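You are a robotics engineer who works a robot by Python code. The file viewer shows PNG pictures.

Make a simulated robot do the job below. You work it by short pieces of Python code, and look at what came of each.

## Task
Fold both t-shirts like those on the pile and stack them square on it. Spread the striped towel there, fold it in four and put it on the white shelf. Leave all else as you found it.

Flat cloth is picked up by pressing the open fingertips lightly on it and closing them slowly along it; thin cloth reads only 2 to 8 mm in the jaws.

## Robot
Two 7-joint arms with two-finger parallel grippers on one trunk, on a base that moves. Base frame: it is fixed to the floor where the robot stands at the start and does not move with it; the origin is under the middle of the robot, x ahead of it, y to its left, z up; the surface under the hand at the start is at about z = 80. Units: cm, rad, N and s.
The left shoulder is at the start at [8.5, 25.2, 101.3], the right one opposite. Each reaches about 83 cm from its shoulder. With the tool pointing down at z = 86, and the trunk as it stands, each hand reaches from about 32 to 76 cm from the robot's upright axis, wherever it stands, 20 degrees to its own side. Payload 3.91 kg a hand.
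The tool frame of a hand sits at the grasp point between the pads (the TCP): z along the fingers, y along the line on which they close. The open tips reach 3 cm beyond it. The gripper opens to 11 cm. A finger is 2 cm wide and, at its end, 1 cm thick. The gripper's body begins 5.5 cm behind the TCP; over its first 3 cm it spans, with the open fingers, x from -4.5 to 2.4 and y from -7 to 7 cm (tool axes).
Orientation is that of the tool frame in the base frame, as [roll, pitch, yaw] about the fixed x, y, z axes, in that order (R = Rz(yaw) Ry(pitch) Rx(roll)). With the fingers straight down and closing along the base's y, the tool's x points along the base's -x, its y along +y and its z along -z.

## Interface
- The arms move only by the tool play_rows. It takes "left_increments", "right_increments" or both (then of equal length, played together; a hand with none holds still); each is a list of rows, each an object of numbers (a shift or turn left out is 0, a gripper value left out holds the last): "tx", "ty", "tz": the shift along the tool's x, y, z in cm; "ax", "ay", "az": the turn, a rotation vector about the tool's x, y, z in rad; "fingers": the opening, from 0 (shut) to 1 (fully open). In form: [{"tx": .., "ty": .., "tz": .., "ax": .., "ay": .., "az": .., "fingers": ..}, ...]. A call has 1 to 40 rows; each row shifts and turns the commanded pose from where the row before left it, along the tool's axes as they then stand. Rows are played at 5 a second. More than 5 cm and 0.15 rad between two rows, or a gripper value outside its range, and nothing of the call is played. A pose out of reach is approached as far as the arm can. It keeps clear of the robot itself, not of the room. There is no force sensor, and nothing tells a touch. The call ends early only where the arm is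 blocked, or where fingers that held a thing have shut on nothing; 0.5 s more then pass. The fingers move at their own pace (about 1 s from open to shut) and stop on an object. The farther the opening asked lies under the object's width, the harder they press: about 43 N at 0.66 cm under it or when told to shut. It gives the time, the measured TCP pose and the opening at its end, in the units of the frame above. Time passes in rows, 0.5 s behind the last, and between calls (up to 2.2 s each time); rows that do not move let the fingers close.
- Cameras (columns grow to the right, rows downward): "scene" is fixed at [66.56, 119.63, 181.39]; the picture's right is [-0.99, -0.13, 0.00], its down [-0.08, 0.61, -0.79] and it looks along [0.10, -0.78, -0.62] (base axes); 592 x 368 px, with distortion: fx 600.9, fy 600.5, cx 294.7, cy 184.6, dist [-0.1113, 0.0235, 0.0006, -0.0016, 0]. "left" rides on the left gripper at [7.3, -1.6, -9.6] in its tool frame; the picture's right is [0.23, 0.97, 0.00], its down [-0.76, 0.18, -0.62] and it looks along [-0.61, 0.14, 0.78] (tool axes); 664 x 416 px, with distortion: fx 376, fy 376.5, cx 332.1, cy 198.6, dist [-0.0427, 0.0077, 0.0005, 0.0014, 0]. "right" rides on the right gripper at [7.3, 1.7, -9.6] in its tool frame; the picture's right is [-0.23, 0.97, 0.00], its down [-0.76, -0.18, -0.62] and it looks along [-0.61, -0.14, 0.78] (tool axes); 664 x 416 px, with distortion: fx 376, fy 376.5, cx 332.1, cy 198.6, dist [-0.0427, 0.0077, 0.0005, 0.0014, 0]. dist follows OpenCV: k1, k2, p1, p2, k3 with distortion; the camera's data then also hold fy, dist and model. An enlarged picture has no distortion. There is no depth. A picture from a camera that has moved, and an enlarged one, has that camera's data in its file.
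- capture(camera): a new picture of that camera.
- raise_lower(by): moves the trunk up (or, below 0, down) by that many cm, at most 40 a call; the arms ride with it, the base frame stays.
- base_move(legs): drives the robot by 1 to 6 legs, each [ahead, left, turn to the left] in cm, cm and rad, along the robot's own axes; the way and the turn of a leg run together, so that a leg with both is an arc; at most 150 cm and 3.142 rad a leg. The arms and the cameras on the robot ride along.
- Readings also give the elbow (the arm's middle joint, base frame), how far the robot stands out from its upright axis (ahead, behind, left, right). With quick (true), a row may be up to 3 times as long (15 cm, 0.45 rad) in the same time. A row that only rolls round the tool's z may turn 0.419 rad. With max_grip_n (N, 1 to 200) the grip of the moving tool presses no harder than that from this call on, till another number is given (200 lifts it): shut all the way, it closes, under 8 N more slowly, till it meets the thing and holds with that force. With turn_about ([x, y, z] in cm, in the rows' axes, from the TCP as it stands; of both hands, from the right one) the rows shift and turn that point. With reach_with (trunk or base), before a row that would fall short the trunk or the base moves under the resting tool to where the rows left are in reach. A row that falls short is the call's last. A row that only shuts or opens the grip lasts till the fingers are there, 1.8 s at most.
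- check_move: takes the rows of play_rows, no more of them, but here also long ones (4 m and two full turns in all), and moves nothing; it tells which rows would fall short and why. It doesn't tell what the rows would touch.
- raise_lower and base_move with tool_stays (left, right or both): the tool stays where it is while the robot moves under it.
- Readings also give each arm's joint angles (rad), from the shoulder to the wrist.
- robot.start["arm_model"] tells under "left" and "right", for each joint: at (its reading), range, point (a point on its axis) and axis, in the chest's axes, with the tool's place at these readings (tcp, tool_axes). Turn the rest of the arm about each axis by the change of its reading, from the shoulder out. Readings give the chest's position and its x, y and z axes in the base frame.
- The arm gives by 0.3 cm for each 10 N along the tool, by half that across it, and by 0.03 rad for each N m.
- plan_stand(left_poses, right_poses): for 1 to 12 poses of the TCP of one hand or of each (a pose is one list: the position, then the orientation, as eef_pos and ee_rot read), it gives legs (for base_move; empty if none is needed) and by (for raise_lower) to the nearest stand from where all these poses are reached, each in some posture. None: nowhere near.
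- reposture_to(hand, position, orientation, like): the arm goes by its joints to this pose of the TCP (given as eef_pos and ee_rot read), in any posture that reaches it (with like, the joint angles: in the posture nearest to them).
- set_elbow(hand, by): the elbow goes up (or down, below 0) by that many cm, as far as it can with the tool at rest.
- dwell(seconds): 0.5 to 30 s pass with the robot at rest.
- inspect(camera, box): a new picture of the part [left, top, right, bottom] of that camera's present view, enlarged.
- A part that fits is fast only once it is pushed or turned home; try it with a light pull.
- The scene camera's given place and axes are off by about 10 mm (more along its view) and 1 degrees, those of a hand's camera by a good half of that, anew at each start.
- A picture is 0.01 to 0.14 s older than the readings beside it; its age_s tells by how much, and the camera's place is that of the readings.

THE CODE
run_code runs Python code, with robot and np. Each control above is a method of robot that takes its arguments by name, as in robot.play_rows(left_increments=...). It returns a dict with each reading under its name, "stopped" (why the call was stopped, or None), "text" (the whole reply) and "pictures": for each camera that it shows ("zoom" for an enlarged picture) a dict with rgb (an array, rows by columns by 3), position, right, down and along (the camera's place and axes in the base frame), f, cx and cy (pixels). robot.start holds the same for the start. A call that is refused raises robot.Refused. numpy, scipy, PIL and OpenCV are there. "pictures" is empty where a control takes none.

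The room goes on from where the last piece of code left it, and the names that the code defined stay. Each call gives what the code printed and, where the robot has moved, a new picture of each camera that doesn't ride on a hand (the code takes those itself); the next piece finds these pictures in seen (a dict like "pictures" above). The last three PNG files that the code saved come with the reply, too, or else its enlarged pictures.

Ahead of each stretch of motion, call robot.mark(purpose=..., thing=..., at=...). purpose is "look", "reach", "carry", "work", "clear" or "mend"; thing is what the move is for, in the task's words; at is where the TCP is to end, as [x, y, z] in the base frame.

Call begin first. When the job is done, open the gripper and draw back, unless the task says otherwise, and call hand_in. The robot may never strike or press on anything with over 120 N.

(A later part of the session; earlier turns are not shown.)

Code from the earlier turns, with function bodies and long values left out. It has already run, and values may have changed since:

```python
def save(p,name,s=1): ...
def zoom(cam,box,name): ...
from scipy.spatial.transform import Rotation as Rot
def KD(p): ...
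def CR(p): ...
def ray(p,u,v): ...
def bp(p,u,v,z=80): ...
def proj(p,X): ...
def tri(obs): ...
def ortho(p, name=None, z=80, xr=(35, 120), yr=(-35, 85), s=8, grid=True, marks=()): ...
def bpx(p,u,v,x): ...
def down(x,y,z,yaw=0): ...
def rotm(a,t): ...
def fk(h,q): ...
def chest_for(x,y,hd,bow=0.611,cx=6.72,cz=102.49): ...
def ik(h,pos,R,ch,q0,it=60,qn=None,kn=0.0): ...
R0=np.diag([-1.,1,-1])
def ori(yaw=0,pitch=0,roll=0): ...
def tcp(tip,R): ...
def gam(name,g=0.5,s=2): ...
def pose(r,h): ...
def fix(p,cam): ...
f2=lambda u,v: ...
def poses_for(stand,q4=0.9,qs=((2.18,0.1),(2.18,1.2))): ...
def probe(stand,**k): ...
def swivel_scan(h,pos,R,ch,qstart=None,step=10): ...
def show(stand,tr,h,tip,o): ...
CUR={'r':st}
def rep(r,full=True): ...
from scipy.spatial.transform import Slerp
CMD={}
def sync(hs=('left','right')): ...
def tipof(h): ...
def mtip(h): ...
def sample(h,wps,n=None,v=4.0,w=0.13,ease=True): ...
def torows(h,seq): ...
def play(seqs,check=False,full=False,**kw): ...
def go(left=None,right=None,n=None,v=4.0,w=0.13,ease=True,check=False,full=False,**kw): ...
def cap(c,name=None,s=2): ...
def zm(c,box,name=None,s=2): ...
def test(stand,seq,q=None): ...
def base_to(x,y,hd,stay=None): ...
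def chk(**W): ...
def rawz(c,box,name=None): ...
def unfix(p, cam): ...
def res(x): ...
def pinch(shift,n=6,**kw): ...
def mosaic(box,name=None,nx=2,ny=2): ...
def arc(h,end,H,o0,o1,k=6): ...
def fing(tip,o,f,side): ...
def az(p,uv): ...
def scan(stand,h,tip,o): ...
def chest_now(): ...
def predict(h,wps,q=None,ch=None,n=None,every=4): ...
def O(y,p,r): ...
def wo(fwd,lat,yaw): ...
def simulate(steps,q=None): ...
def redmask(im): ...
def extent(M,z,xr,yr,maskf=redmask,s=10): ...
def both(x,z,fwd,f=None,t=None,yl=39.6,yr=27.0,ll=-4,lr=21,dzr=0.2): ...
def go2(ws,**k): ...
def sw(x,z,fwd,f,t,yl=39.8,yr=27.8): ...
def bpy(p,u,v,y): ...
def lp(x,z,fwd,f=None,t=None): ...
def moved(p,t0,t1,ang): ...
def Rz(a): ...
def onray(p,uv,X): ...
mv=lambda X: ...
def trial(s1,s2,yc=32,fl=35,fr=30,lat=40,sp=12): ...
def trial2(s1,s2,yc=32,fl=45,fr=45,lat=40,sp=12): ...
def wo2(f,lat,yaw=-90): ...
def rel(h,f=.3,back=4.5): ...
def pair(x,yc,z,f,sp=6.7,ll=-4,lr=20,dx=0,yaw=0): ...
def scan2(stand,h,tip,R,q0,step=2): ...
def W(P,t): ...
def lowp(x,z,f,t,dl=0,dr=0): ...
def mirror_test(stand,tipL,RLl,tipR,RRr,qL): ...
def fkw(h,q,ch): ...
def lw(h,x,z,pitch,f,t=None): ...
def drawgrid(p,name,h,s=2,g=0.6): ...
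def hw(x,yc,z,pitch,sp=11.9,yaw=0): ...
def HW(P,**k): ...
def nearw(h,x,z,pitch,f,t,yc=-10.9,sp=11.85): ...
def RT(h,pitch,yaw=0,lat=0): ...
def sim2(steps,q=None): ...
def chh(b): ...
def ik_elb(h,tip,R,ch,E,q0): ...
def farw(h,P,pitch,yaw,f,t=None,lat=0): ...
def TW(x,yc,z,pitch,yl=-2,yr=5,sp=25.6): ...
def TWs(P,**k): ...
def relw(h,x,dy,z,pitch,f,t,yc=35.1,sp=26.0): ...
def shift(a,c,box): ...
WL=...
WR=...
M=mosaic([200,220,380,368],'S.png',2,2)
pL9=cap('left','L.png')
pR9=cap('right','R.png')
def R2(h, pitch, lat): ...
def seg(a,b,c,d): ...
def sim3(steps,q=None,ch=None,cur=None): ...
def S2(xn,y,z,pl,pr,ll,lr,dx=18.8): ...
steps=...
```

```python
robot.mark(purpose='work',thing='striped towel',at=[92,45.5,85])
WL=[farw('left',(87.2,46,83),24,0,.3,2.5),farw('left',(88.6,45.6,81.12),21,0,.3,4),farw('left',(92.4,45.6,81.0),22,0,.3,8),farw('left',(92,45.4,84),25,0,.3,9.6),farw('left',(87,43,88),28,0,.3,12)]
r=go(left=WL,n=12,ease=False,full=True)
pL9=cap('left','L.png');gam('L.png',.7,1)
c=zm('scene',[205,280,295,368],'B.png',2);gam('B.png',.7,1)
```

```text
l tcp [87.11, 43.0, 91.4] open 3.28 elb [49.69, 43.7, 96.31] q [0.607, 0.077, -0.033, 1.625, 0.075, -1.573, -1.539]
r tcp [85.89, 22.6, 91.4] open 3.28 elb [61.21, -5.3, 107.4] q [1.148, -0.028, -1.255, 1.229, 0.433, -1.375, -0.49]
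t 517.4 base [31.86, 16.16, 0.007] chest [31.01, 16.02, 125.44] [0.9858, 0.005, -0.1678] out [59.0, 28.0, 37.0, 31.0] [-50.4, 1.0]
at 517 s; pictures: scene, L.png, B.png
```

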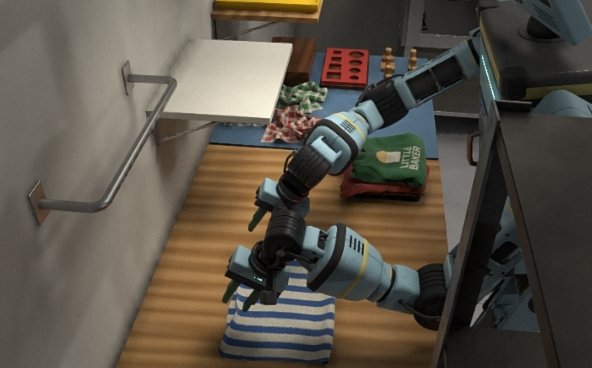

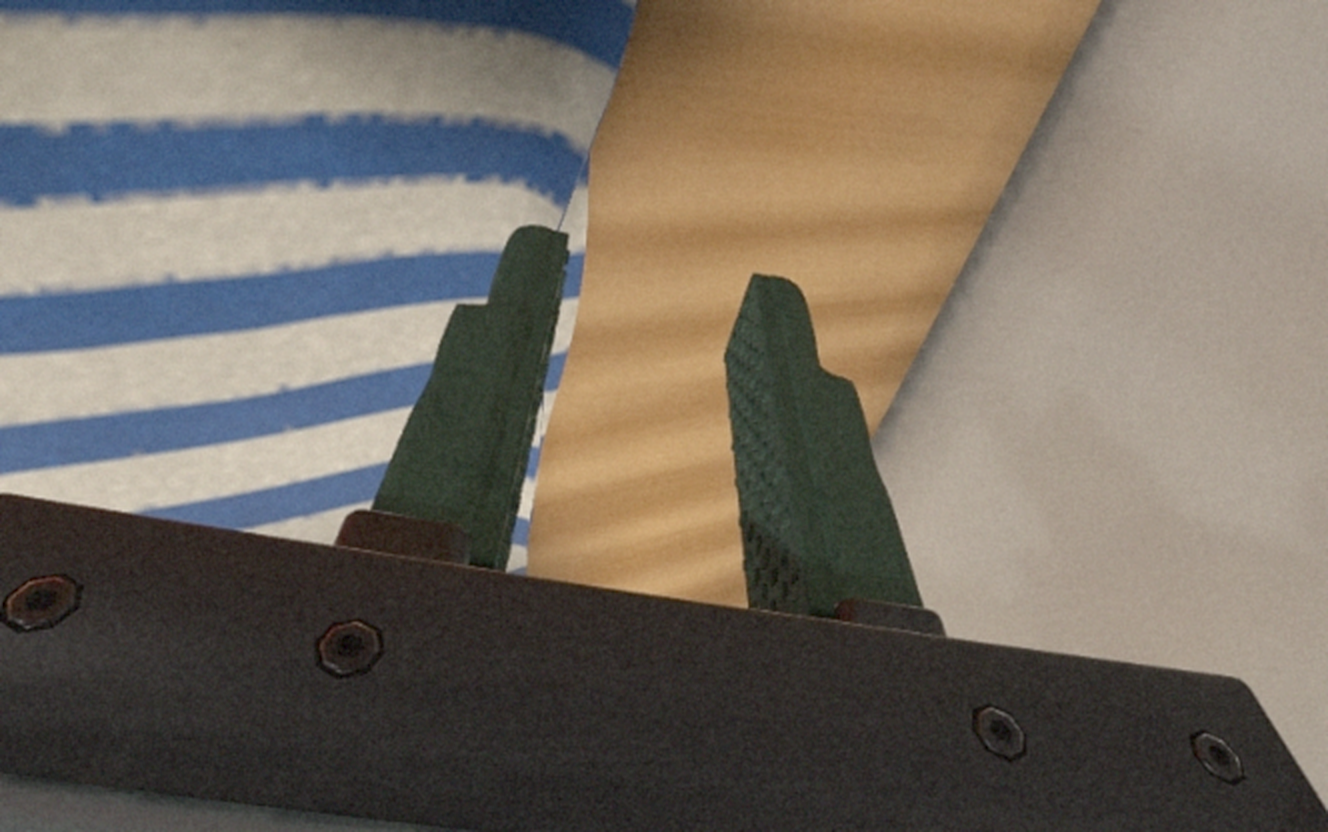

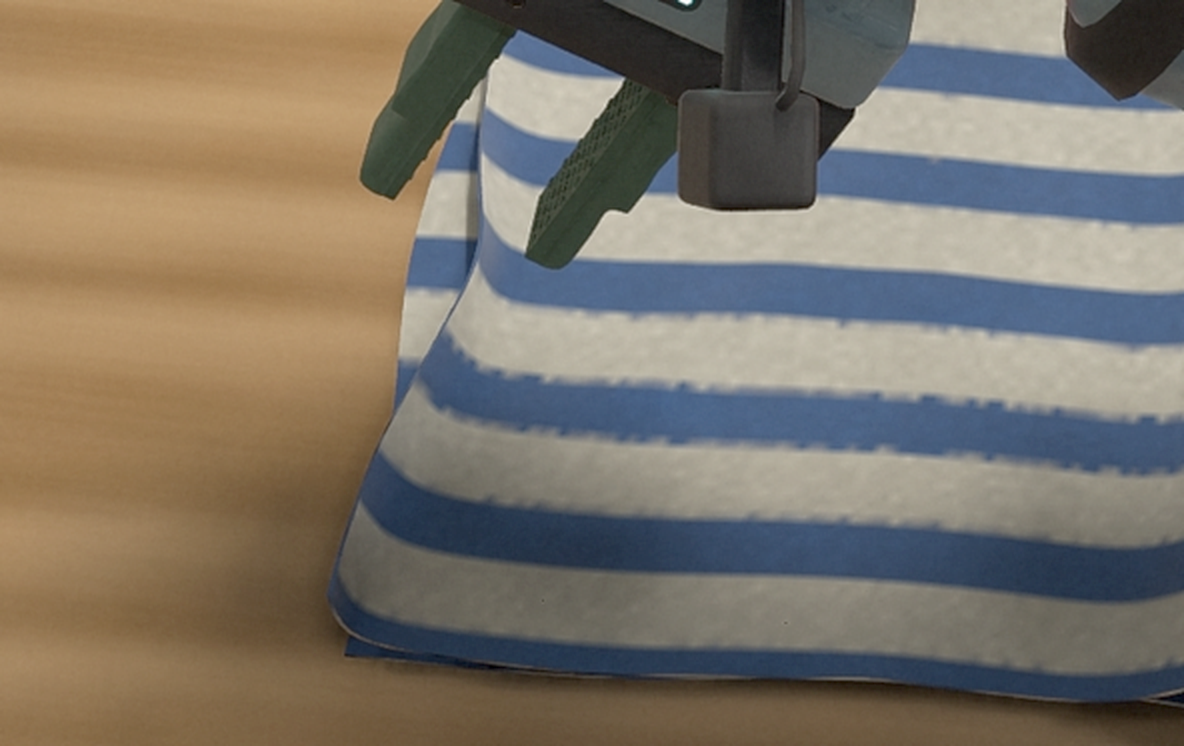

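```python
OP=3.4/11
WL=[((76,35,89),wo(27,0,-45),OP),((70.6,22.2,83),R2('left',24,0),OP)]
WR=[((88.5,22.4,87),wo(28,0,135),OP),((89.2,22.3,83),R2('right',25,0),OP)]
predict('left',WL,n=16,every=4);predict('right',WR,n=16,every=4)
print(go(left=WL,right=WR,n=15,check=True))
```

```text
l 3 tip [82. 40. 89.] elb [45. 39. 94.] wr [ 72.  40. 108.] q [ 0.44 -0.06  0.01  1.88 -0.05 -1.68 -1.27] 
l 7 tip [76. 35. 89.] elb [39. 32. 94.] wr [ 66.  35. 109.] q [ 0.27 -0.29 -0.02  2.08 -0.27 -1.7  -0.91] 
l 11 tip [72. 28. 87.] elb [35. 29. 94.] wr [ 63.  28. 107.] q [ 0.13 -0.35 -0.21  2.08 -0.41 -1.64 -0.34] 
l 15 tip [71. 22. 83.] elb [33. 29. 94.] wr [ 62.  22. 103.] q [ 0.08 -0.35 -0.35  1.95 -0.47 -1.54  0.17] 
r 3 tip [88. 23. 88.] elb [ 62.  -5. 109.] wr [ 77.  22. 107.] q [ 1.2  -0.04 -1.33  1.17  0.52 -1.34 -0.78] 
r 7 tip [89. 22. 87.] elb [ 63.  -4. 110.] wr [ 78.  22. 106.] q [ 1.26 -0.06 -1.43  1.07  0.62 -1.29 -1.19] 
r 11 tip [89. 22. 85.] elb [ 63.  -3. 111.] wr [ 79.  22. 105.] q [ 1.29 -0.09 -1.51  0.97  0.72 -1.2  -1.62] 
r 15 tip [89. 22. 83.] elb [ 63.  -2. 111.] wr [ 80.  22. 103.] q [ 1.3  -0.12 -1.58  0.87  0.78 -1.14 -1.96] 
check: every row is in reach
every row is in reach
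at 517 s; pictures: scene
```

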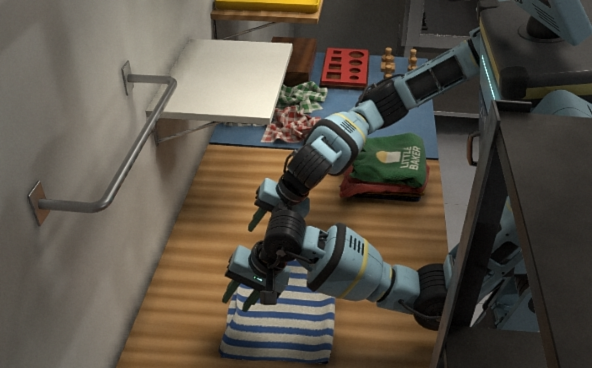

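```python
robot.mark(purpose='reach',thing='striped towel',at=[79,22,83])
r=go(left=WL,right=WR,n=15,full=True)
pL9=cap('left','L.png');pR9=cap('right','R.png');gam('L.png',.7,1);gam('R.png',.7,1)
M=mosaic([200,220,380,368],'S.png',2,2)
```

```text
l tcp [69.4, 22.21, 85.63] open 3.28 elb [37.79, 38.31, 92.2] q [0.241, -0.038, -0.593, 1.946, -0.22, -1.674, 0.525]
r tcp [87.9, 22.37, 85.59] open 3.28 elb [62.5, -1.93, 111.0] q [1.292, -0.126, -1.56, 0.869, 0.77, -1.141, -1.963]
t 521.8 base [31.86, 16.16, 0.007] chest [31.04, 16.04, 125.44] [0.9857, 0.0051, -0.1683] out [60.0, 28.0, 32.0, 31.0] [-50.4, 1.0]
  dev right [-0.03  0.07 -0.13]
at 522 s; pictures: scene, L.png, R.png, S.png
```

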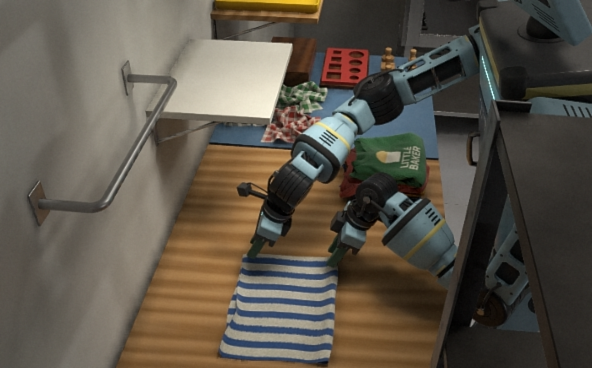

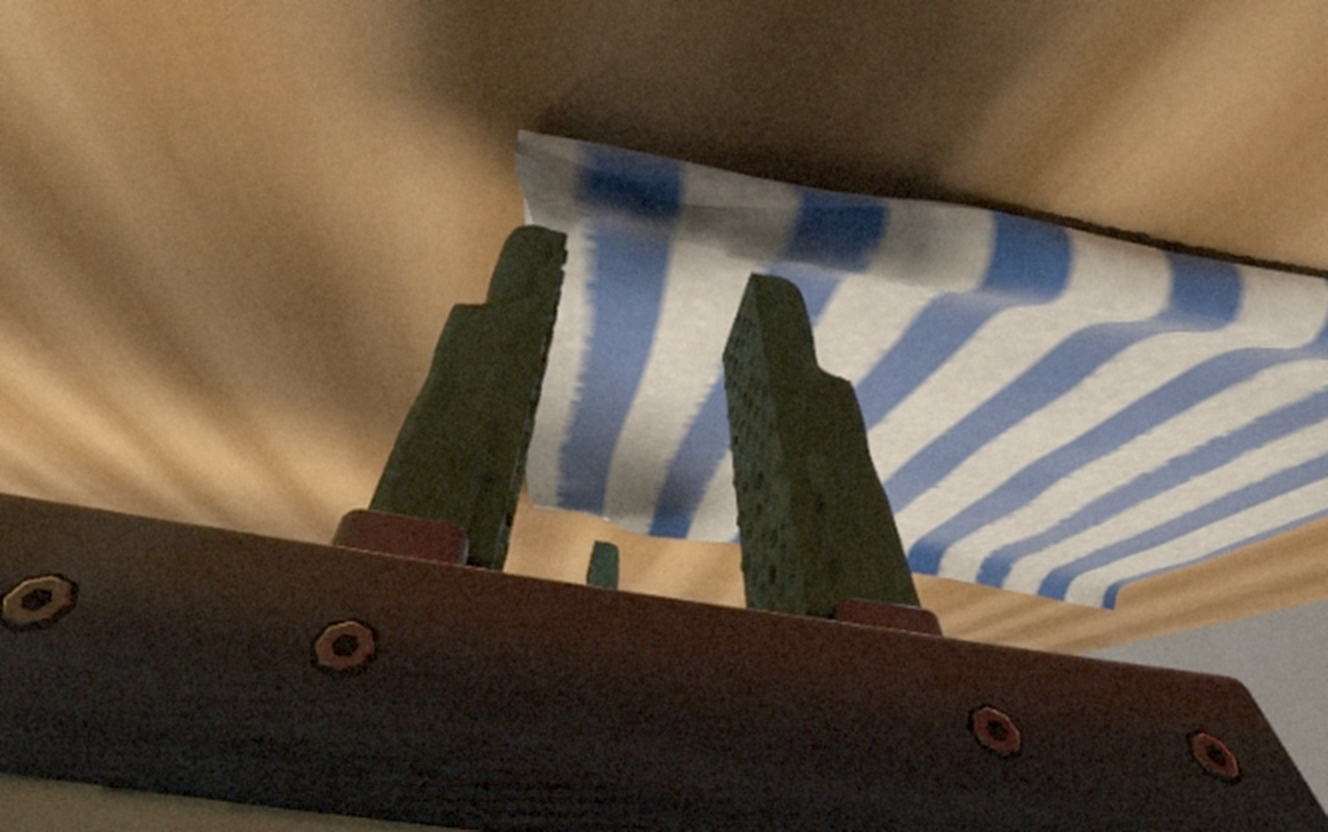

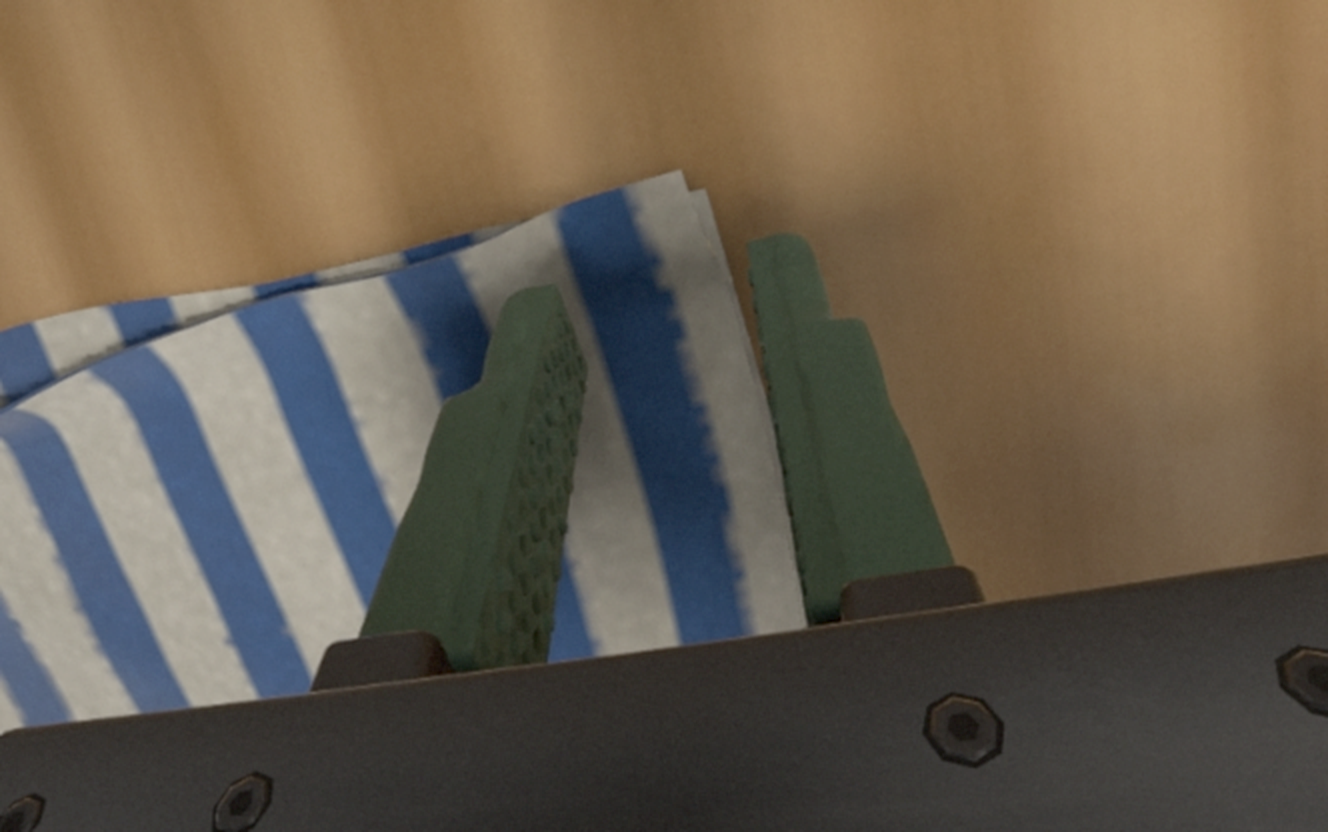

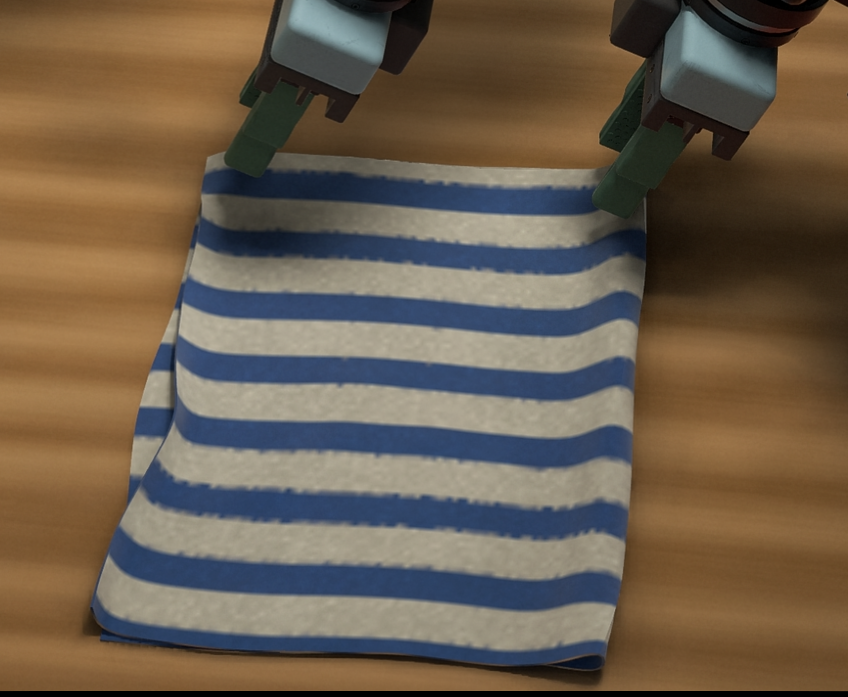

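```python
print('L',[bp(pL9,*f2(u,v),z).round(2) for u,v,z in((519,130,80.6),(519,130,81.2),(526,222,81.5),(526,222,80.4),(530,470,80.3),(530,505,80.3),(1113,608,81.5))])
print('R',[bp(pR9,*f2(u,v),z).round(2) for u,v,z in((705,190,80.25),(681,171,80.45),(745,330,80.25),(790,520,80.25),(806,625,80.25))])
print('S',[bp(M,u,v,z).round(2) for u,v,z in((590,168,80.3),(530,167,80.3),(400,160,80.3),(290,153,80.3),(646,230,81),(602,668,80.6),(520,660,80.3),(300,649,80.3),(101,641,80.25))])
print(mtip('left'),mtip('right'))
```

```text
L [array([69.41, 19.22, 80.6 ]), array([68.8 , 19.31, 81.2 ]), array([70.91, 19.6 , 81.5 ]), array([72.29, 19.46, 80.4 ]), array([87.95, 20.36, 80.3 ]), array([92.46, 20.6 , 80.3 ]), array([90.16, 49.03, 81.5 ])]
R [array([90.93, 21.2 , 80.25]), array([91.4 , 21.61, 80.45]), array([87.86, 20.92, 80.25]), array([83.33, 20.71, 80.25]), array([80.61, 20.78, 80.25])]
S [array([71.83, 19.92, 80.3 ]), array([74.84, 20.24, 80.3 ]), array([81.43, 20.6 , 80.3 ]), array([87.04, 20.82, 80.3 ]), array([68.71, 24.49, 81.  ]), array([68.81, 49.45, 80.6 ]), array([72.29, 49.29, 80.3 ]), array([81.62, 49.94, 80.3 ]), array([90.1 , 50.59, 80.25])]
[70.61 22.21 82.88] [89.17 22.38 82.87]
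at 522 s; pictures: none, as the robot has not moved
```

```python
r=go(left=[((71.2,21.0,81.4),R2('left',23,0),None),((71.3,20.95,80.38),R2('left',22,0),None)],right=[((89.3,22.25,81.4),R2('right',25,0),None),((89.4,22.25,80.45),R2('right',25,0),None)],n=4,full=True)
r=pinch({'left':[0,1.1,0],'right':[0,1.1,0]},n=7)
pL9=cap('left','L.png');pR9=cap('right','R.png');gam('L.png',.7,1);gam('R.png',.7,1)
M=mosaic([200,220,380,368],'S.png',2,2)
```

```text
l tcp [70.26, 20.93, 83.53] open 3.28 elb [38.9, 38.0, 92.4] q [0.274, -0.047, -0.609, 1.838, -0.192, -1.627, 0.567]
r tcp [88.12, 22.3, 83.46] open 3.26 elb [61.7, -0.7, 110.2] q [1.257, -0.164, -1.567, 0.764, 0.757, -1.073, -1.993]
t 523.0 base [31.86, 16.16, 0.007] chest [30.89, 16.01, 125.48] [0.9862, 0.0051, -0.1653] out [60.0, 28.0, 32.0, 32.0] [-50.4, 1.0]
  dev left [ 0.08 -0.02  0.37]
  dev right [-0.01  0.05  0.29]
l tcp [70.31, 21.89, 83.55] open 0.51 elb [38.69, 38.59, 92.28] 
r tcp [88.15, 23.43, 83.49] open 0.18 elb [61.4, 0.8, 110.3] 
  dev left [ 0.13 -0.16  0.39]
  dev right [0.02 0.08 0.32]
at 530 s; pictures: scene, L.png, R.png, S.png
```

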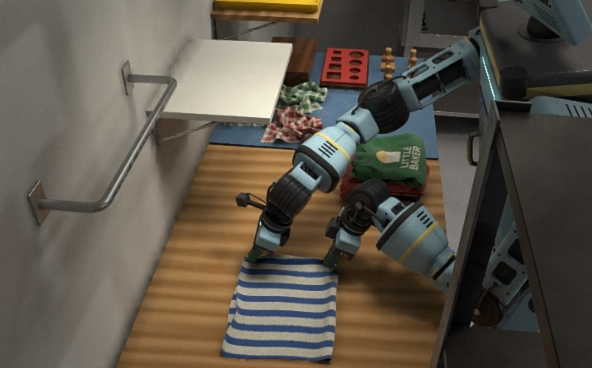

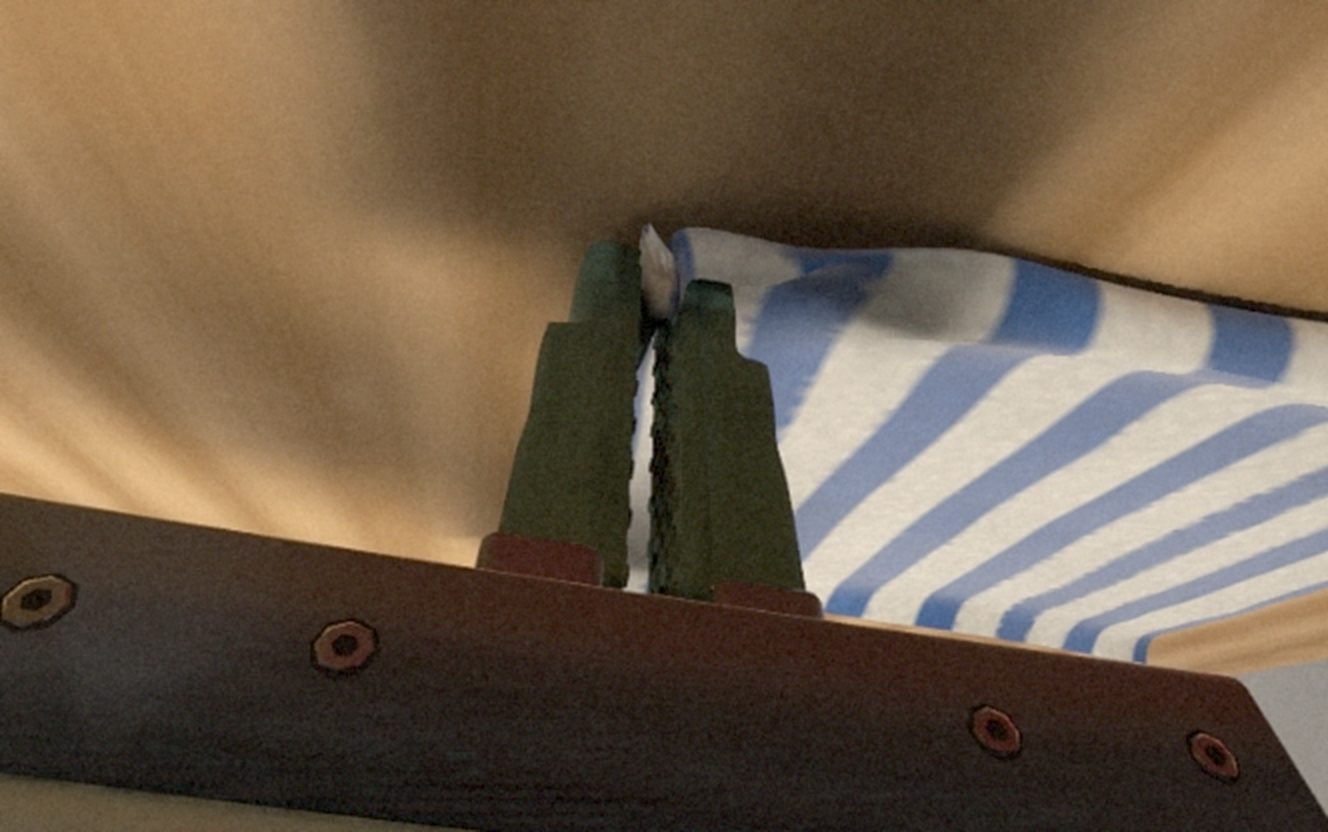

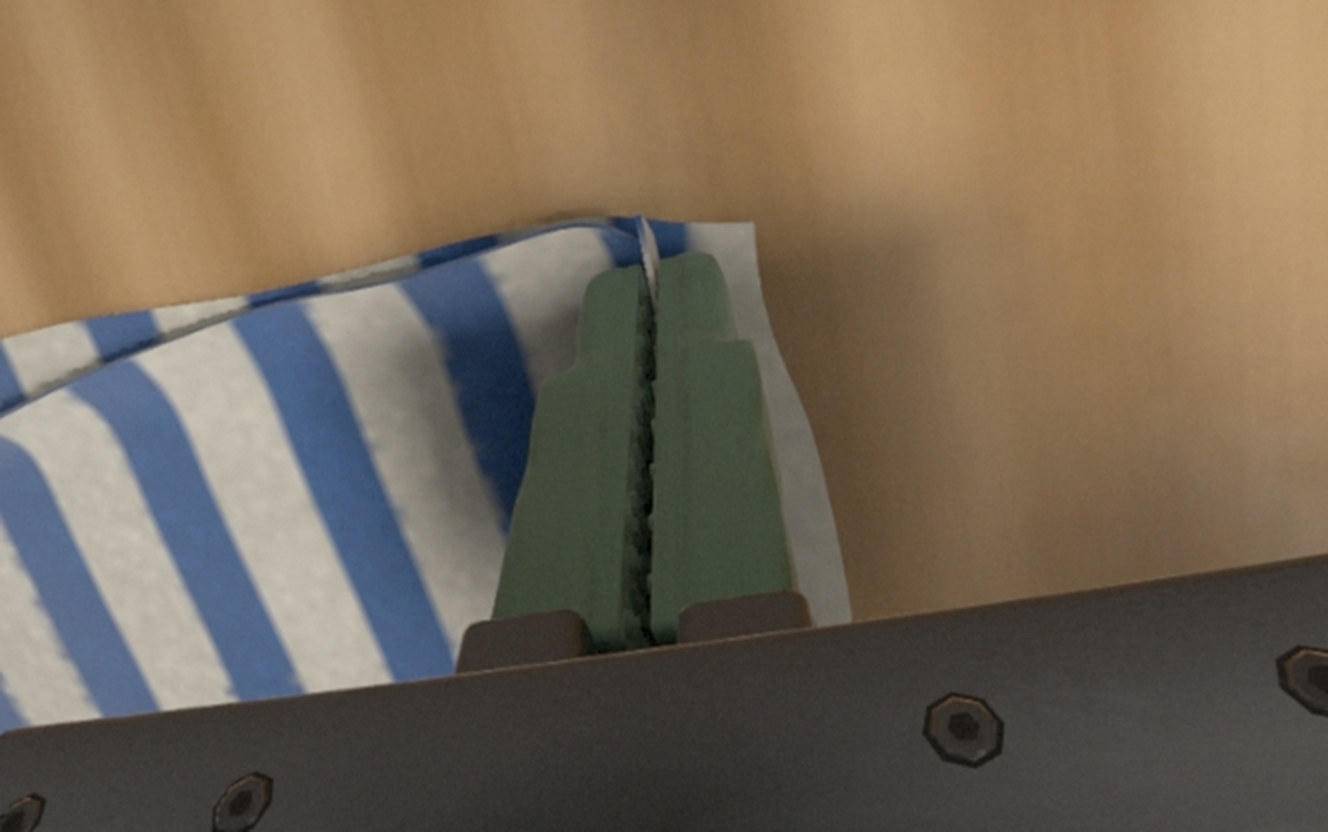

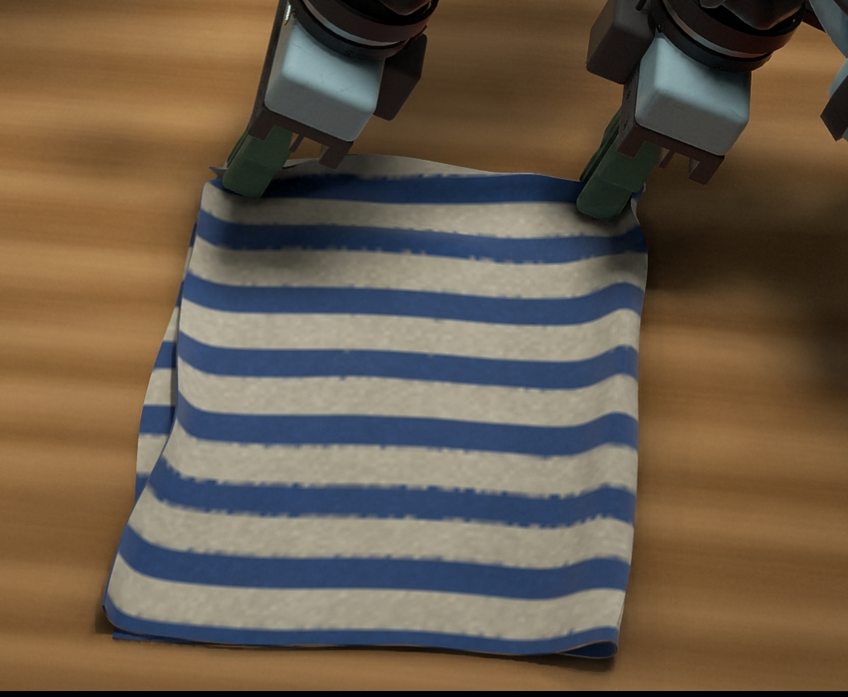

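```python
robot.mark(purpose='work',thing='striped towel',at=[76,12,83.5])
tl,tr=tipof('left'),tipof('right')
WL=[(tl+[-4,-10.5,0.55],R2('left',25,0),None)]
WR=[(tr+[-4,-10.5,0.15],R2('right',22,0),None)]
predict('left',WL,n=8);predict('right',WR,n=8)
r=go(left=WL,right=WR,n=9,full=True)
pL9=cap('left','L.png');pR9=cap('right','R.png');gam('L.png',.7,1);gam('R.png',.7,1)
M=mosaic([220,190,400,345],'S.png',2,2)
```

```text
l 3 tip [69. 17. 81.] elb [38. 36. 93.] wr [ 61.  17. 101.] q [ 0.24 -0.11 -0.7   1.81 -0.29 -1.61  0.63] 
l 7 tip [67. 12. 81.] elb [37. 33. 93.] wr [ 58.  12. 101.] q [ 0.23 -0.19 -0.8   1.74 -0.4  -1.6   0.72] 
r 3 tip [87. 18. 81.] elb [ 62.  -7. 109.] wr [ 79.  18. 101.] q [ 1.25  0.02 -1.57  1.04  0.75 -1.15 -1.92] 
r 7 tip [85. 13. 81.] elb [ 62. -13. 109.] wr [ 77.  13. 101.] q [ 1.24  0.2  -1.58  1.28  0.75 -1.2  -1.89] 
l tcp [66.16, 11.62, 83.66] open 0.48 elb [41.89, 36.7, 93.3] q [0.393, -0.063, -0.972, 1.74, -0.213, -1.669, 0.932]
r tcp [84.34, 13.04, 83.58] open 0.18 elb [62.37, -12.8, 109.4] q [1.244, 0.204, -1.574, 1.286, 0.752, -1.197, -1.892]
t 532.2 base [31.86, 16.16, 0.007] chest [30.99, 16.03, 125.48] [0.986, 0.0051, -0.1664] out [57.0, 28.0, 32.0, 36.0] [-50.4, 1.0]
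  dev left [0.13 0.07 0.01]
  dev right [0.06 0.19 0.2 ]
at 532 s; pictures: scene, L.png, R.png, S.png
```

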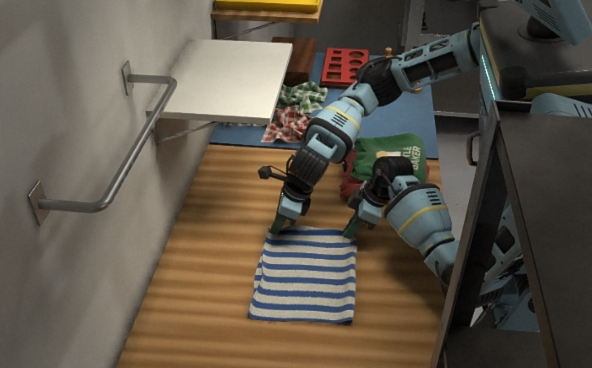

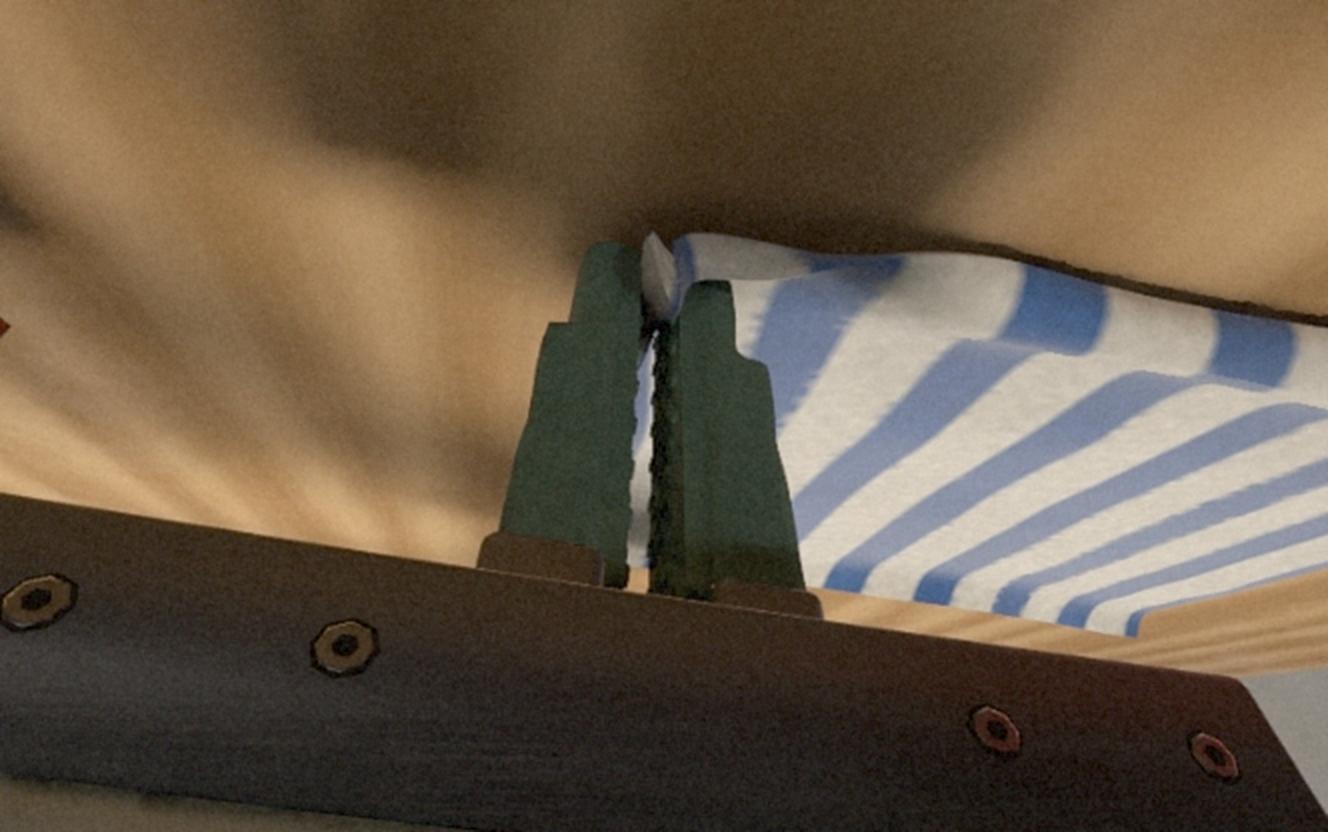

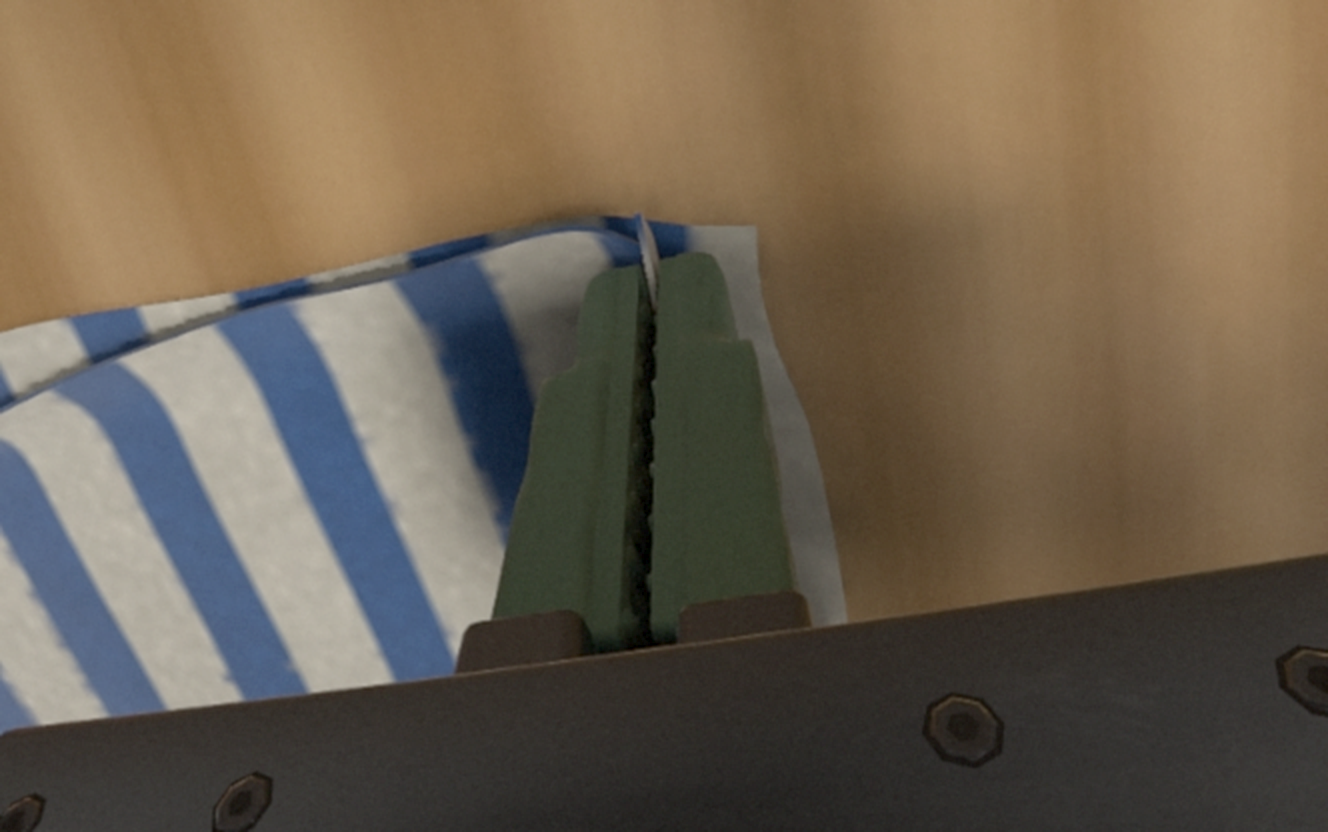

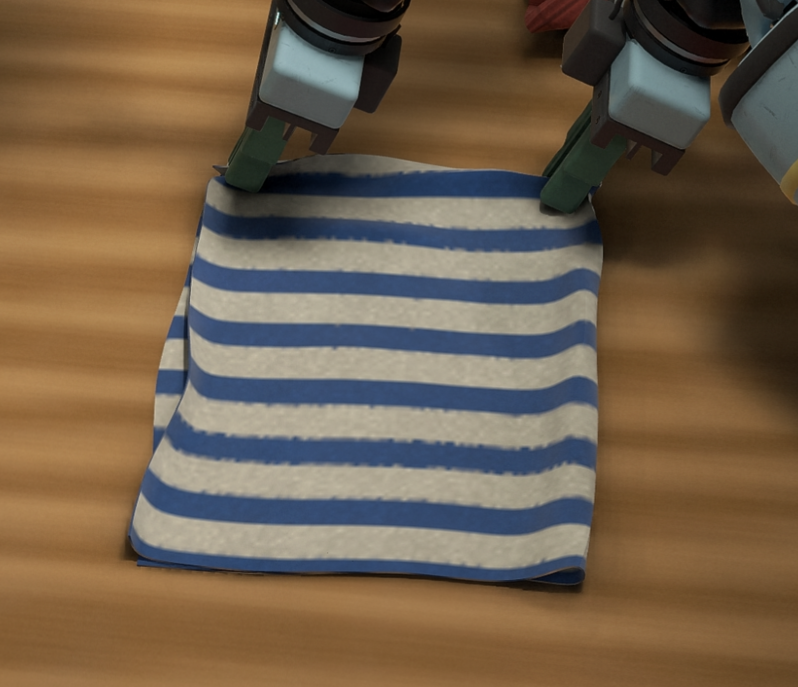

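```python
print([bp(pR9,*f2(u,v),80.25).round(2) for u,v in((756,226),(765,305),(805,420),(845,620))],mtip('right'))
robot.mark(purpose='mend',thing='striped towel',at=[85,12,83.2])
OP=4.0/11
r=go(right=[((85.4,12.9,81.15),R2('right',19,0),0.02,1),((85.3,12.2,81.2),R2('right',11,0),OP*.7,3.5),((85.2,12.05,81.0),R2('right',4,0),OP,6)],n=6,ease=False,full=True)
pR9=cap('right','R.png');gam('R.png',.7,1)
```

```text
[array([86.34, 10.97, 80.25]), array([84.87, 11.07, 80.25]), array([82.49, 10.69, 80.25]), array([77.91, 10.57, 80.25])] [85.47 13.05 80.8 ]
l tcp [66.19, 11.63, 83.66] open 0.48 elb [41.89, 36.7, 93.3] q [0.391, -0.063, -0.97, 1.74, -0.211, -1.667, 0.93]
r tcp [84.99, 12.13, 84.07] open 3.98 elb [63.29, -9.59, 110.89] q [1.29, 0.106, -1.496, 0.986, 1.124, -1.311, -2.22]
t 533.9 base [31.86, 16.16, 0.007] chest [30.99, 16.02, 125.5] [0.9861, 0.0051, -0.1658] out [62.0, 28.0, 32.0, 33.0] [-50.4, 1.0]
at 534 s; pictures: scene, R.png
```

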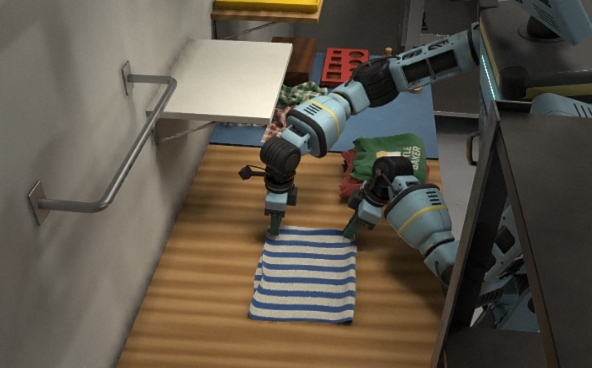

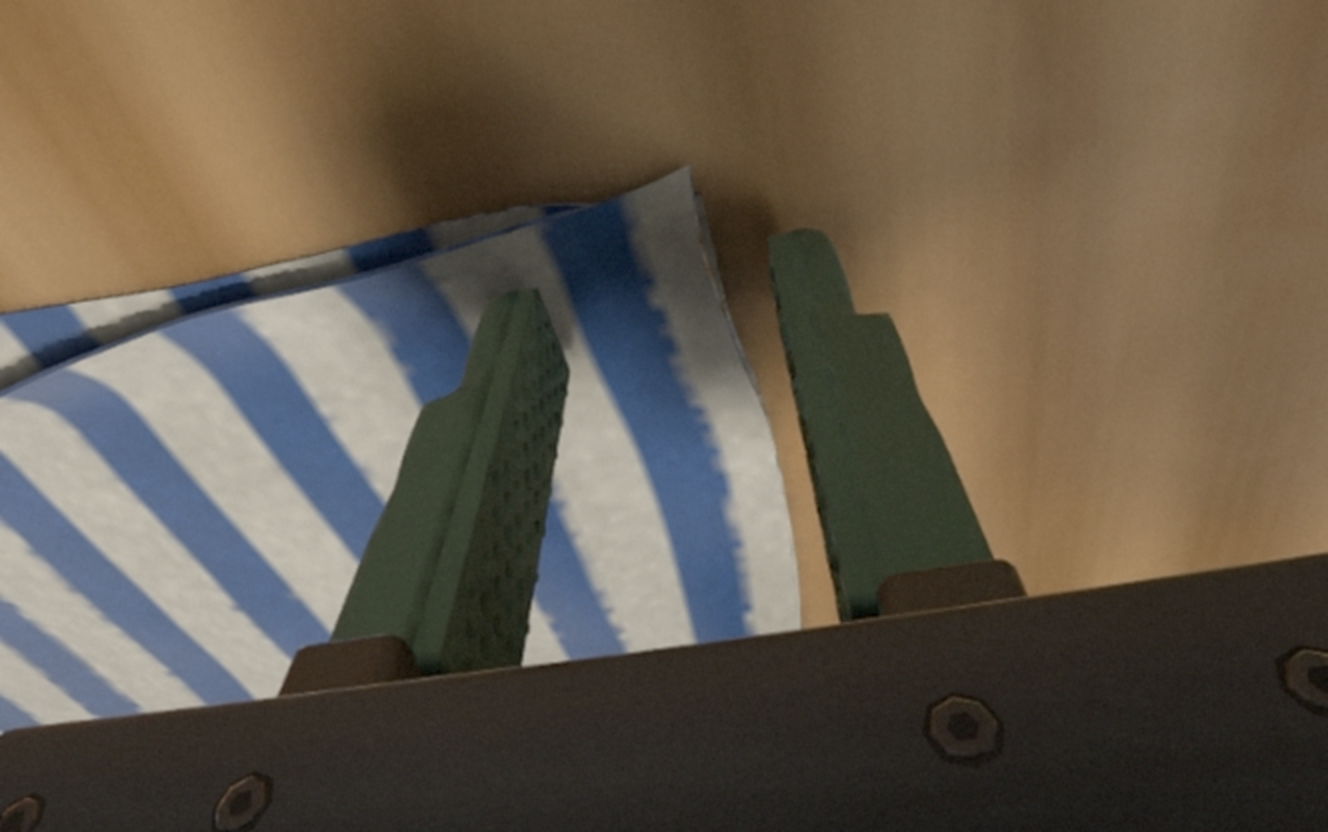

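```python
r=go(right=[((85.0,12.35,80.15),R2('right',3,6),None)],n=3,full=True)
r=pinch({'right':[0,1.2,-0.15]},n=8)
pR9=cap('right','R.png');gam('R.png',.7,1)
c=zm('scene',[250,210,310,250],'B.png',2);gam('B.png',.7,1)
```

```text
l tcp [66.11, 11.58, 83.65] open 0.48 elb [41.89, 36.7, 93.3] q [0.391, -0.063, -0.97, 1.738, -0.209, -1.667, 0.93]
r tcp [84.93, 11.97, 83.48] open 4.0 elb [62.79, -10.91, 110.1] q [1.257, 0.147, -1.45, 1.0, 1.164, -1.248, -2.271]
t 534.9 base [31.86, 16.15, 0.007] chest [30.9, 15.96, 125.5] [0.9865, 0.0049, -0.164] out [62.0, 28.0, 32.0, 34.0] [-50.4, 1.0]
  dev right [ 0.09 -0.07  0.35]
l tcp [66.14, 11.62, 83.64] open 0.48 elb [41.89, 36.7, 93.3] 
r tcp [84.9, 13.27, 83.39] open 0.2 elb [62.9, -9.91, 110.0] 
  dev right [0.06 0.03 0.41]
at 537 s; pictures: scene, R.png, B.png
```

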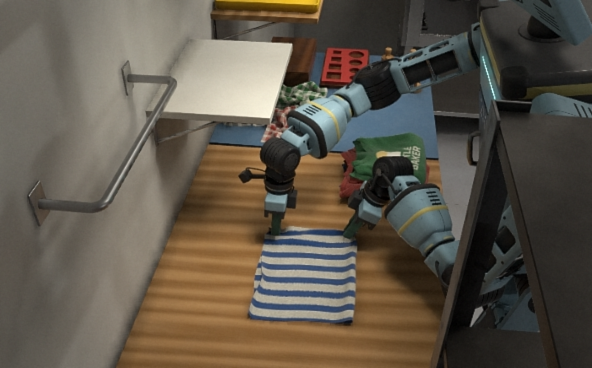

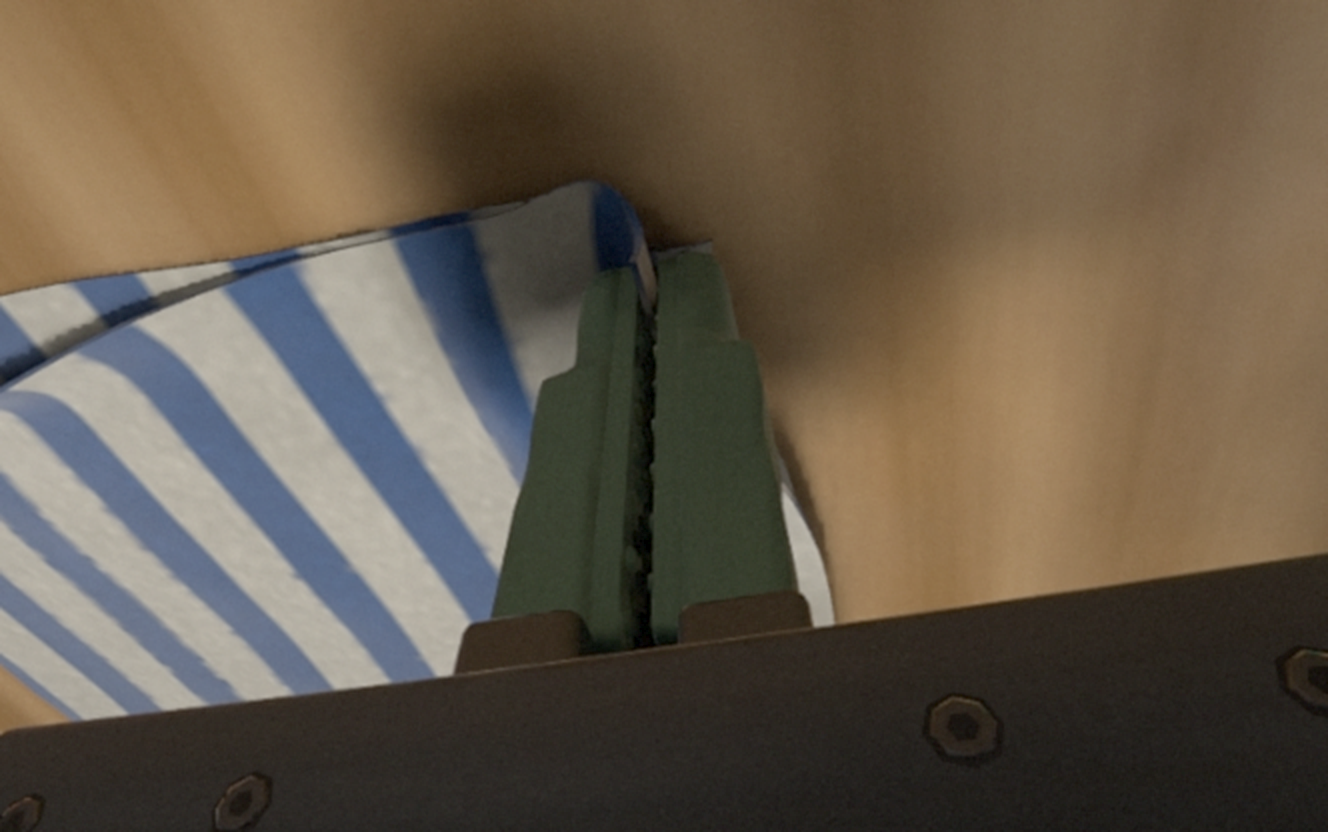

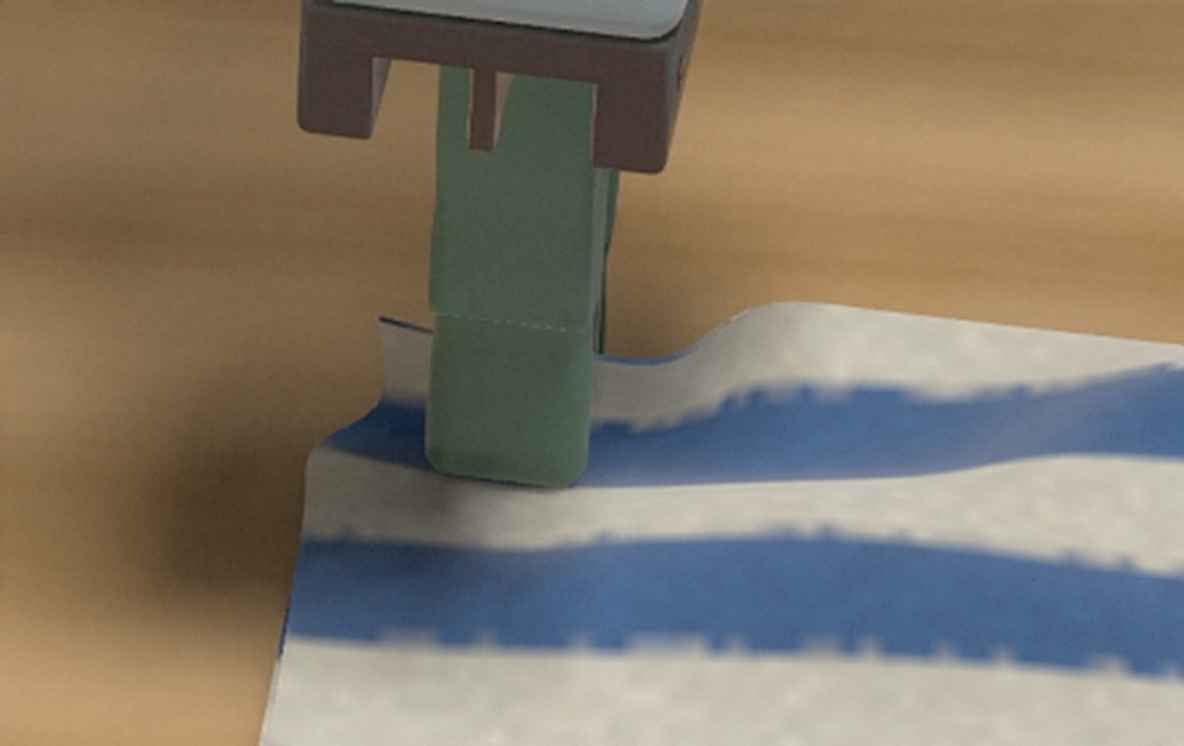

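```python
OP=3.2/11
r=go(right=[((85.0,13.5,81.1),R2('right',3,3),0.02,1.2),((84.9,13.0,81.5),R2('right',3,0),OP,4),((84.8,13.6,83),R2('right',3,0),OP,6)],n=6,ease=False,full=True)
pR9=cap('right','R.png');gam('R.png',.7,1)
c=zm('scene',[250,210,310,250],'B.png',2);gam('B.png',.7,1)
```

```text
l tcp [66.18, 11.63, 83.66] open 0.48 elb [41.89, 36.7, 93.3] q [0.391, -0.063, -0.97, 1.74, -0.211, -1.667, 0.93]
r tcp [84.7, 13.71, 86.01] open 3.26 elb [63.6, -8.8, 111.6] q [1.311, 0.084, -1.475, 1.004, 1.131, -1.361, -2.192]
t 538.9 base [31.86, 16.16, 0.007] chest [30.99, 16.01, 125.48] [0.9862, 0.0051, -0.1657] out [62.0, 28.0, 32.0, 32.0] [-50.4, 1.0]
  dev right [0.06 0.11 0.01]
at 539 s; pictures: scene, R.png, B.png
```

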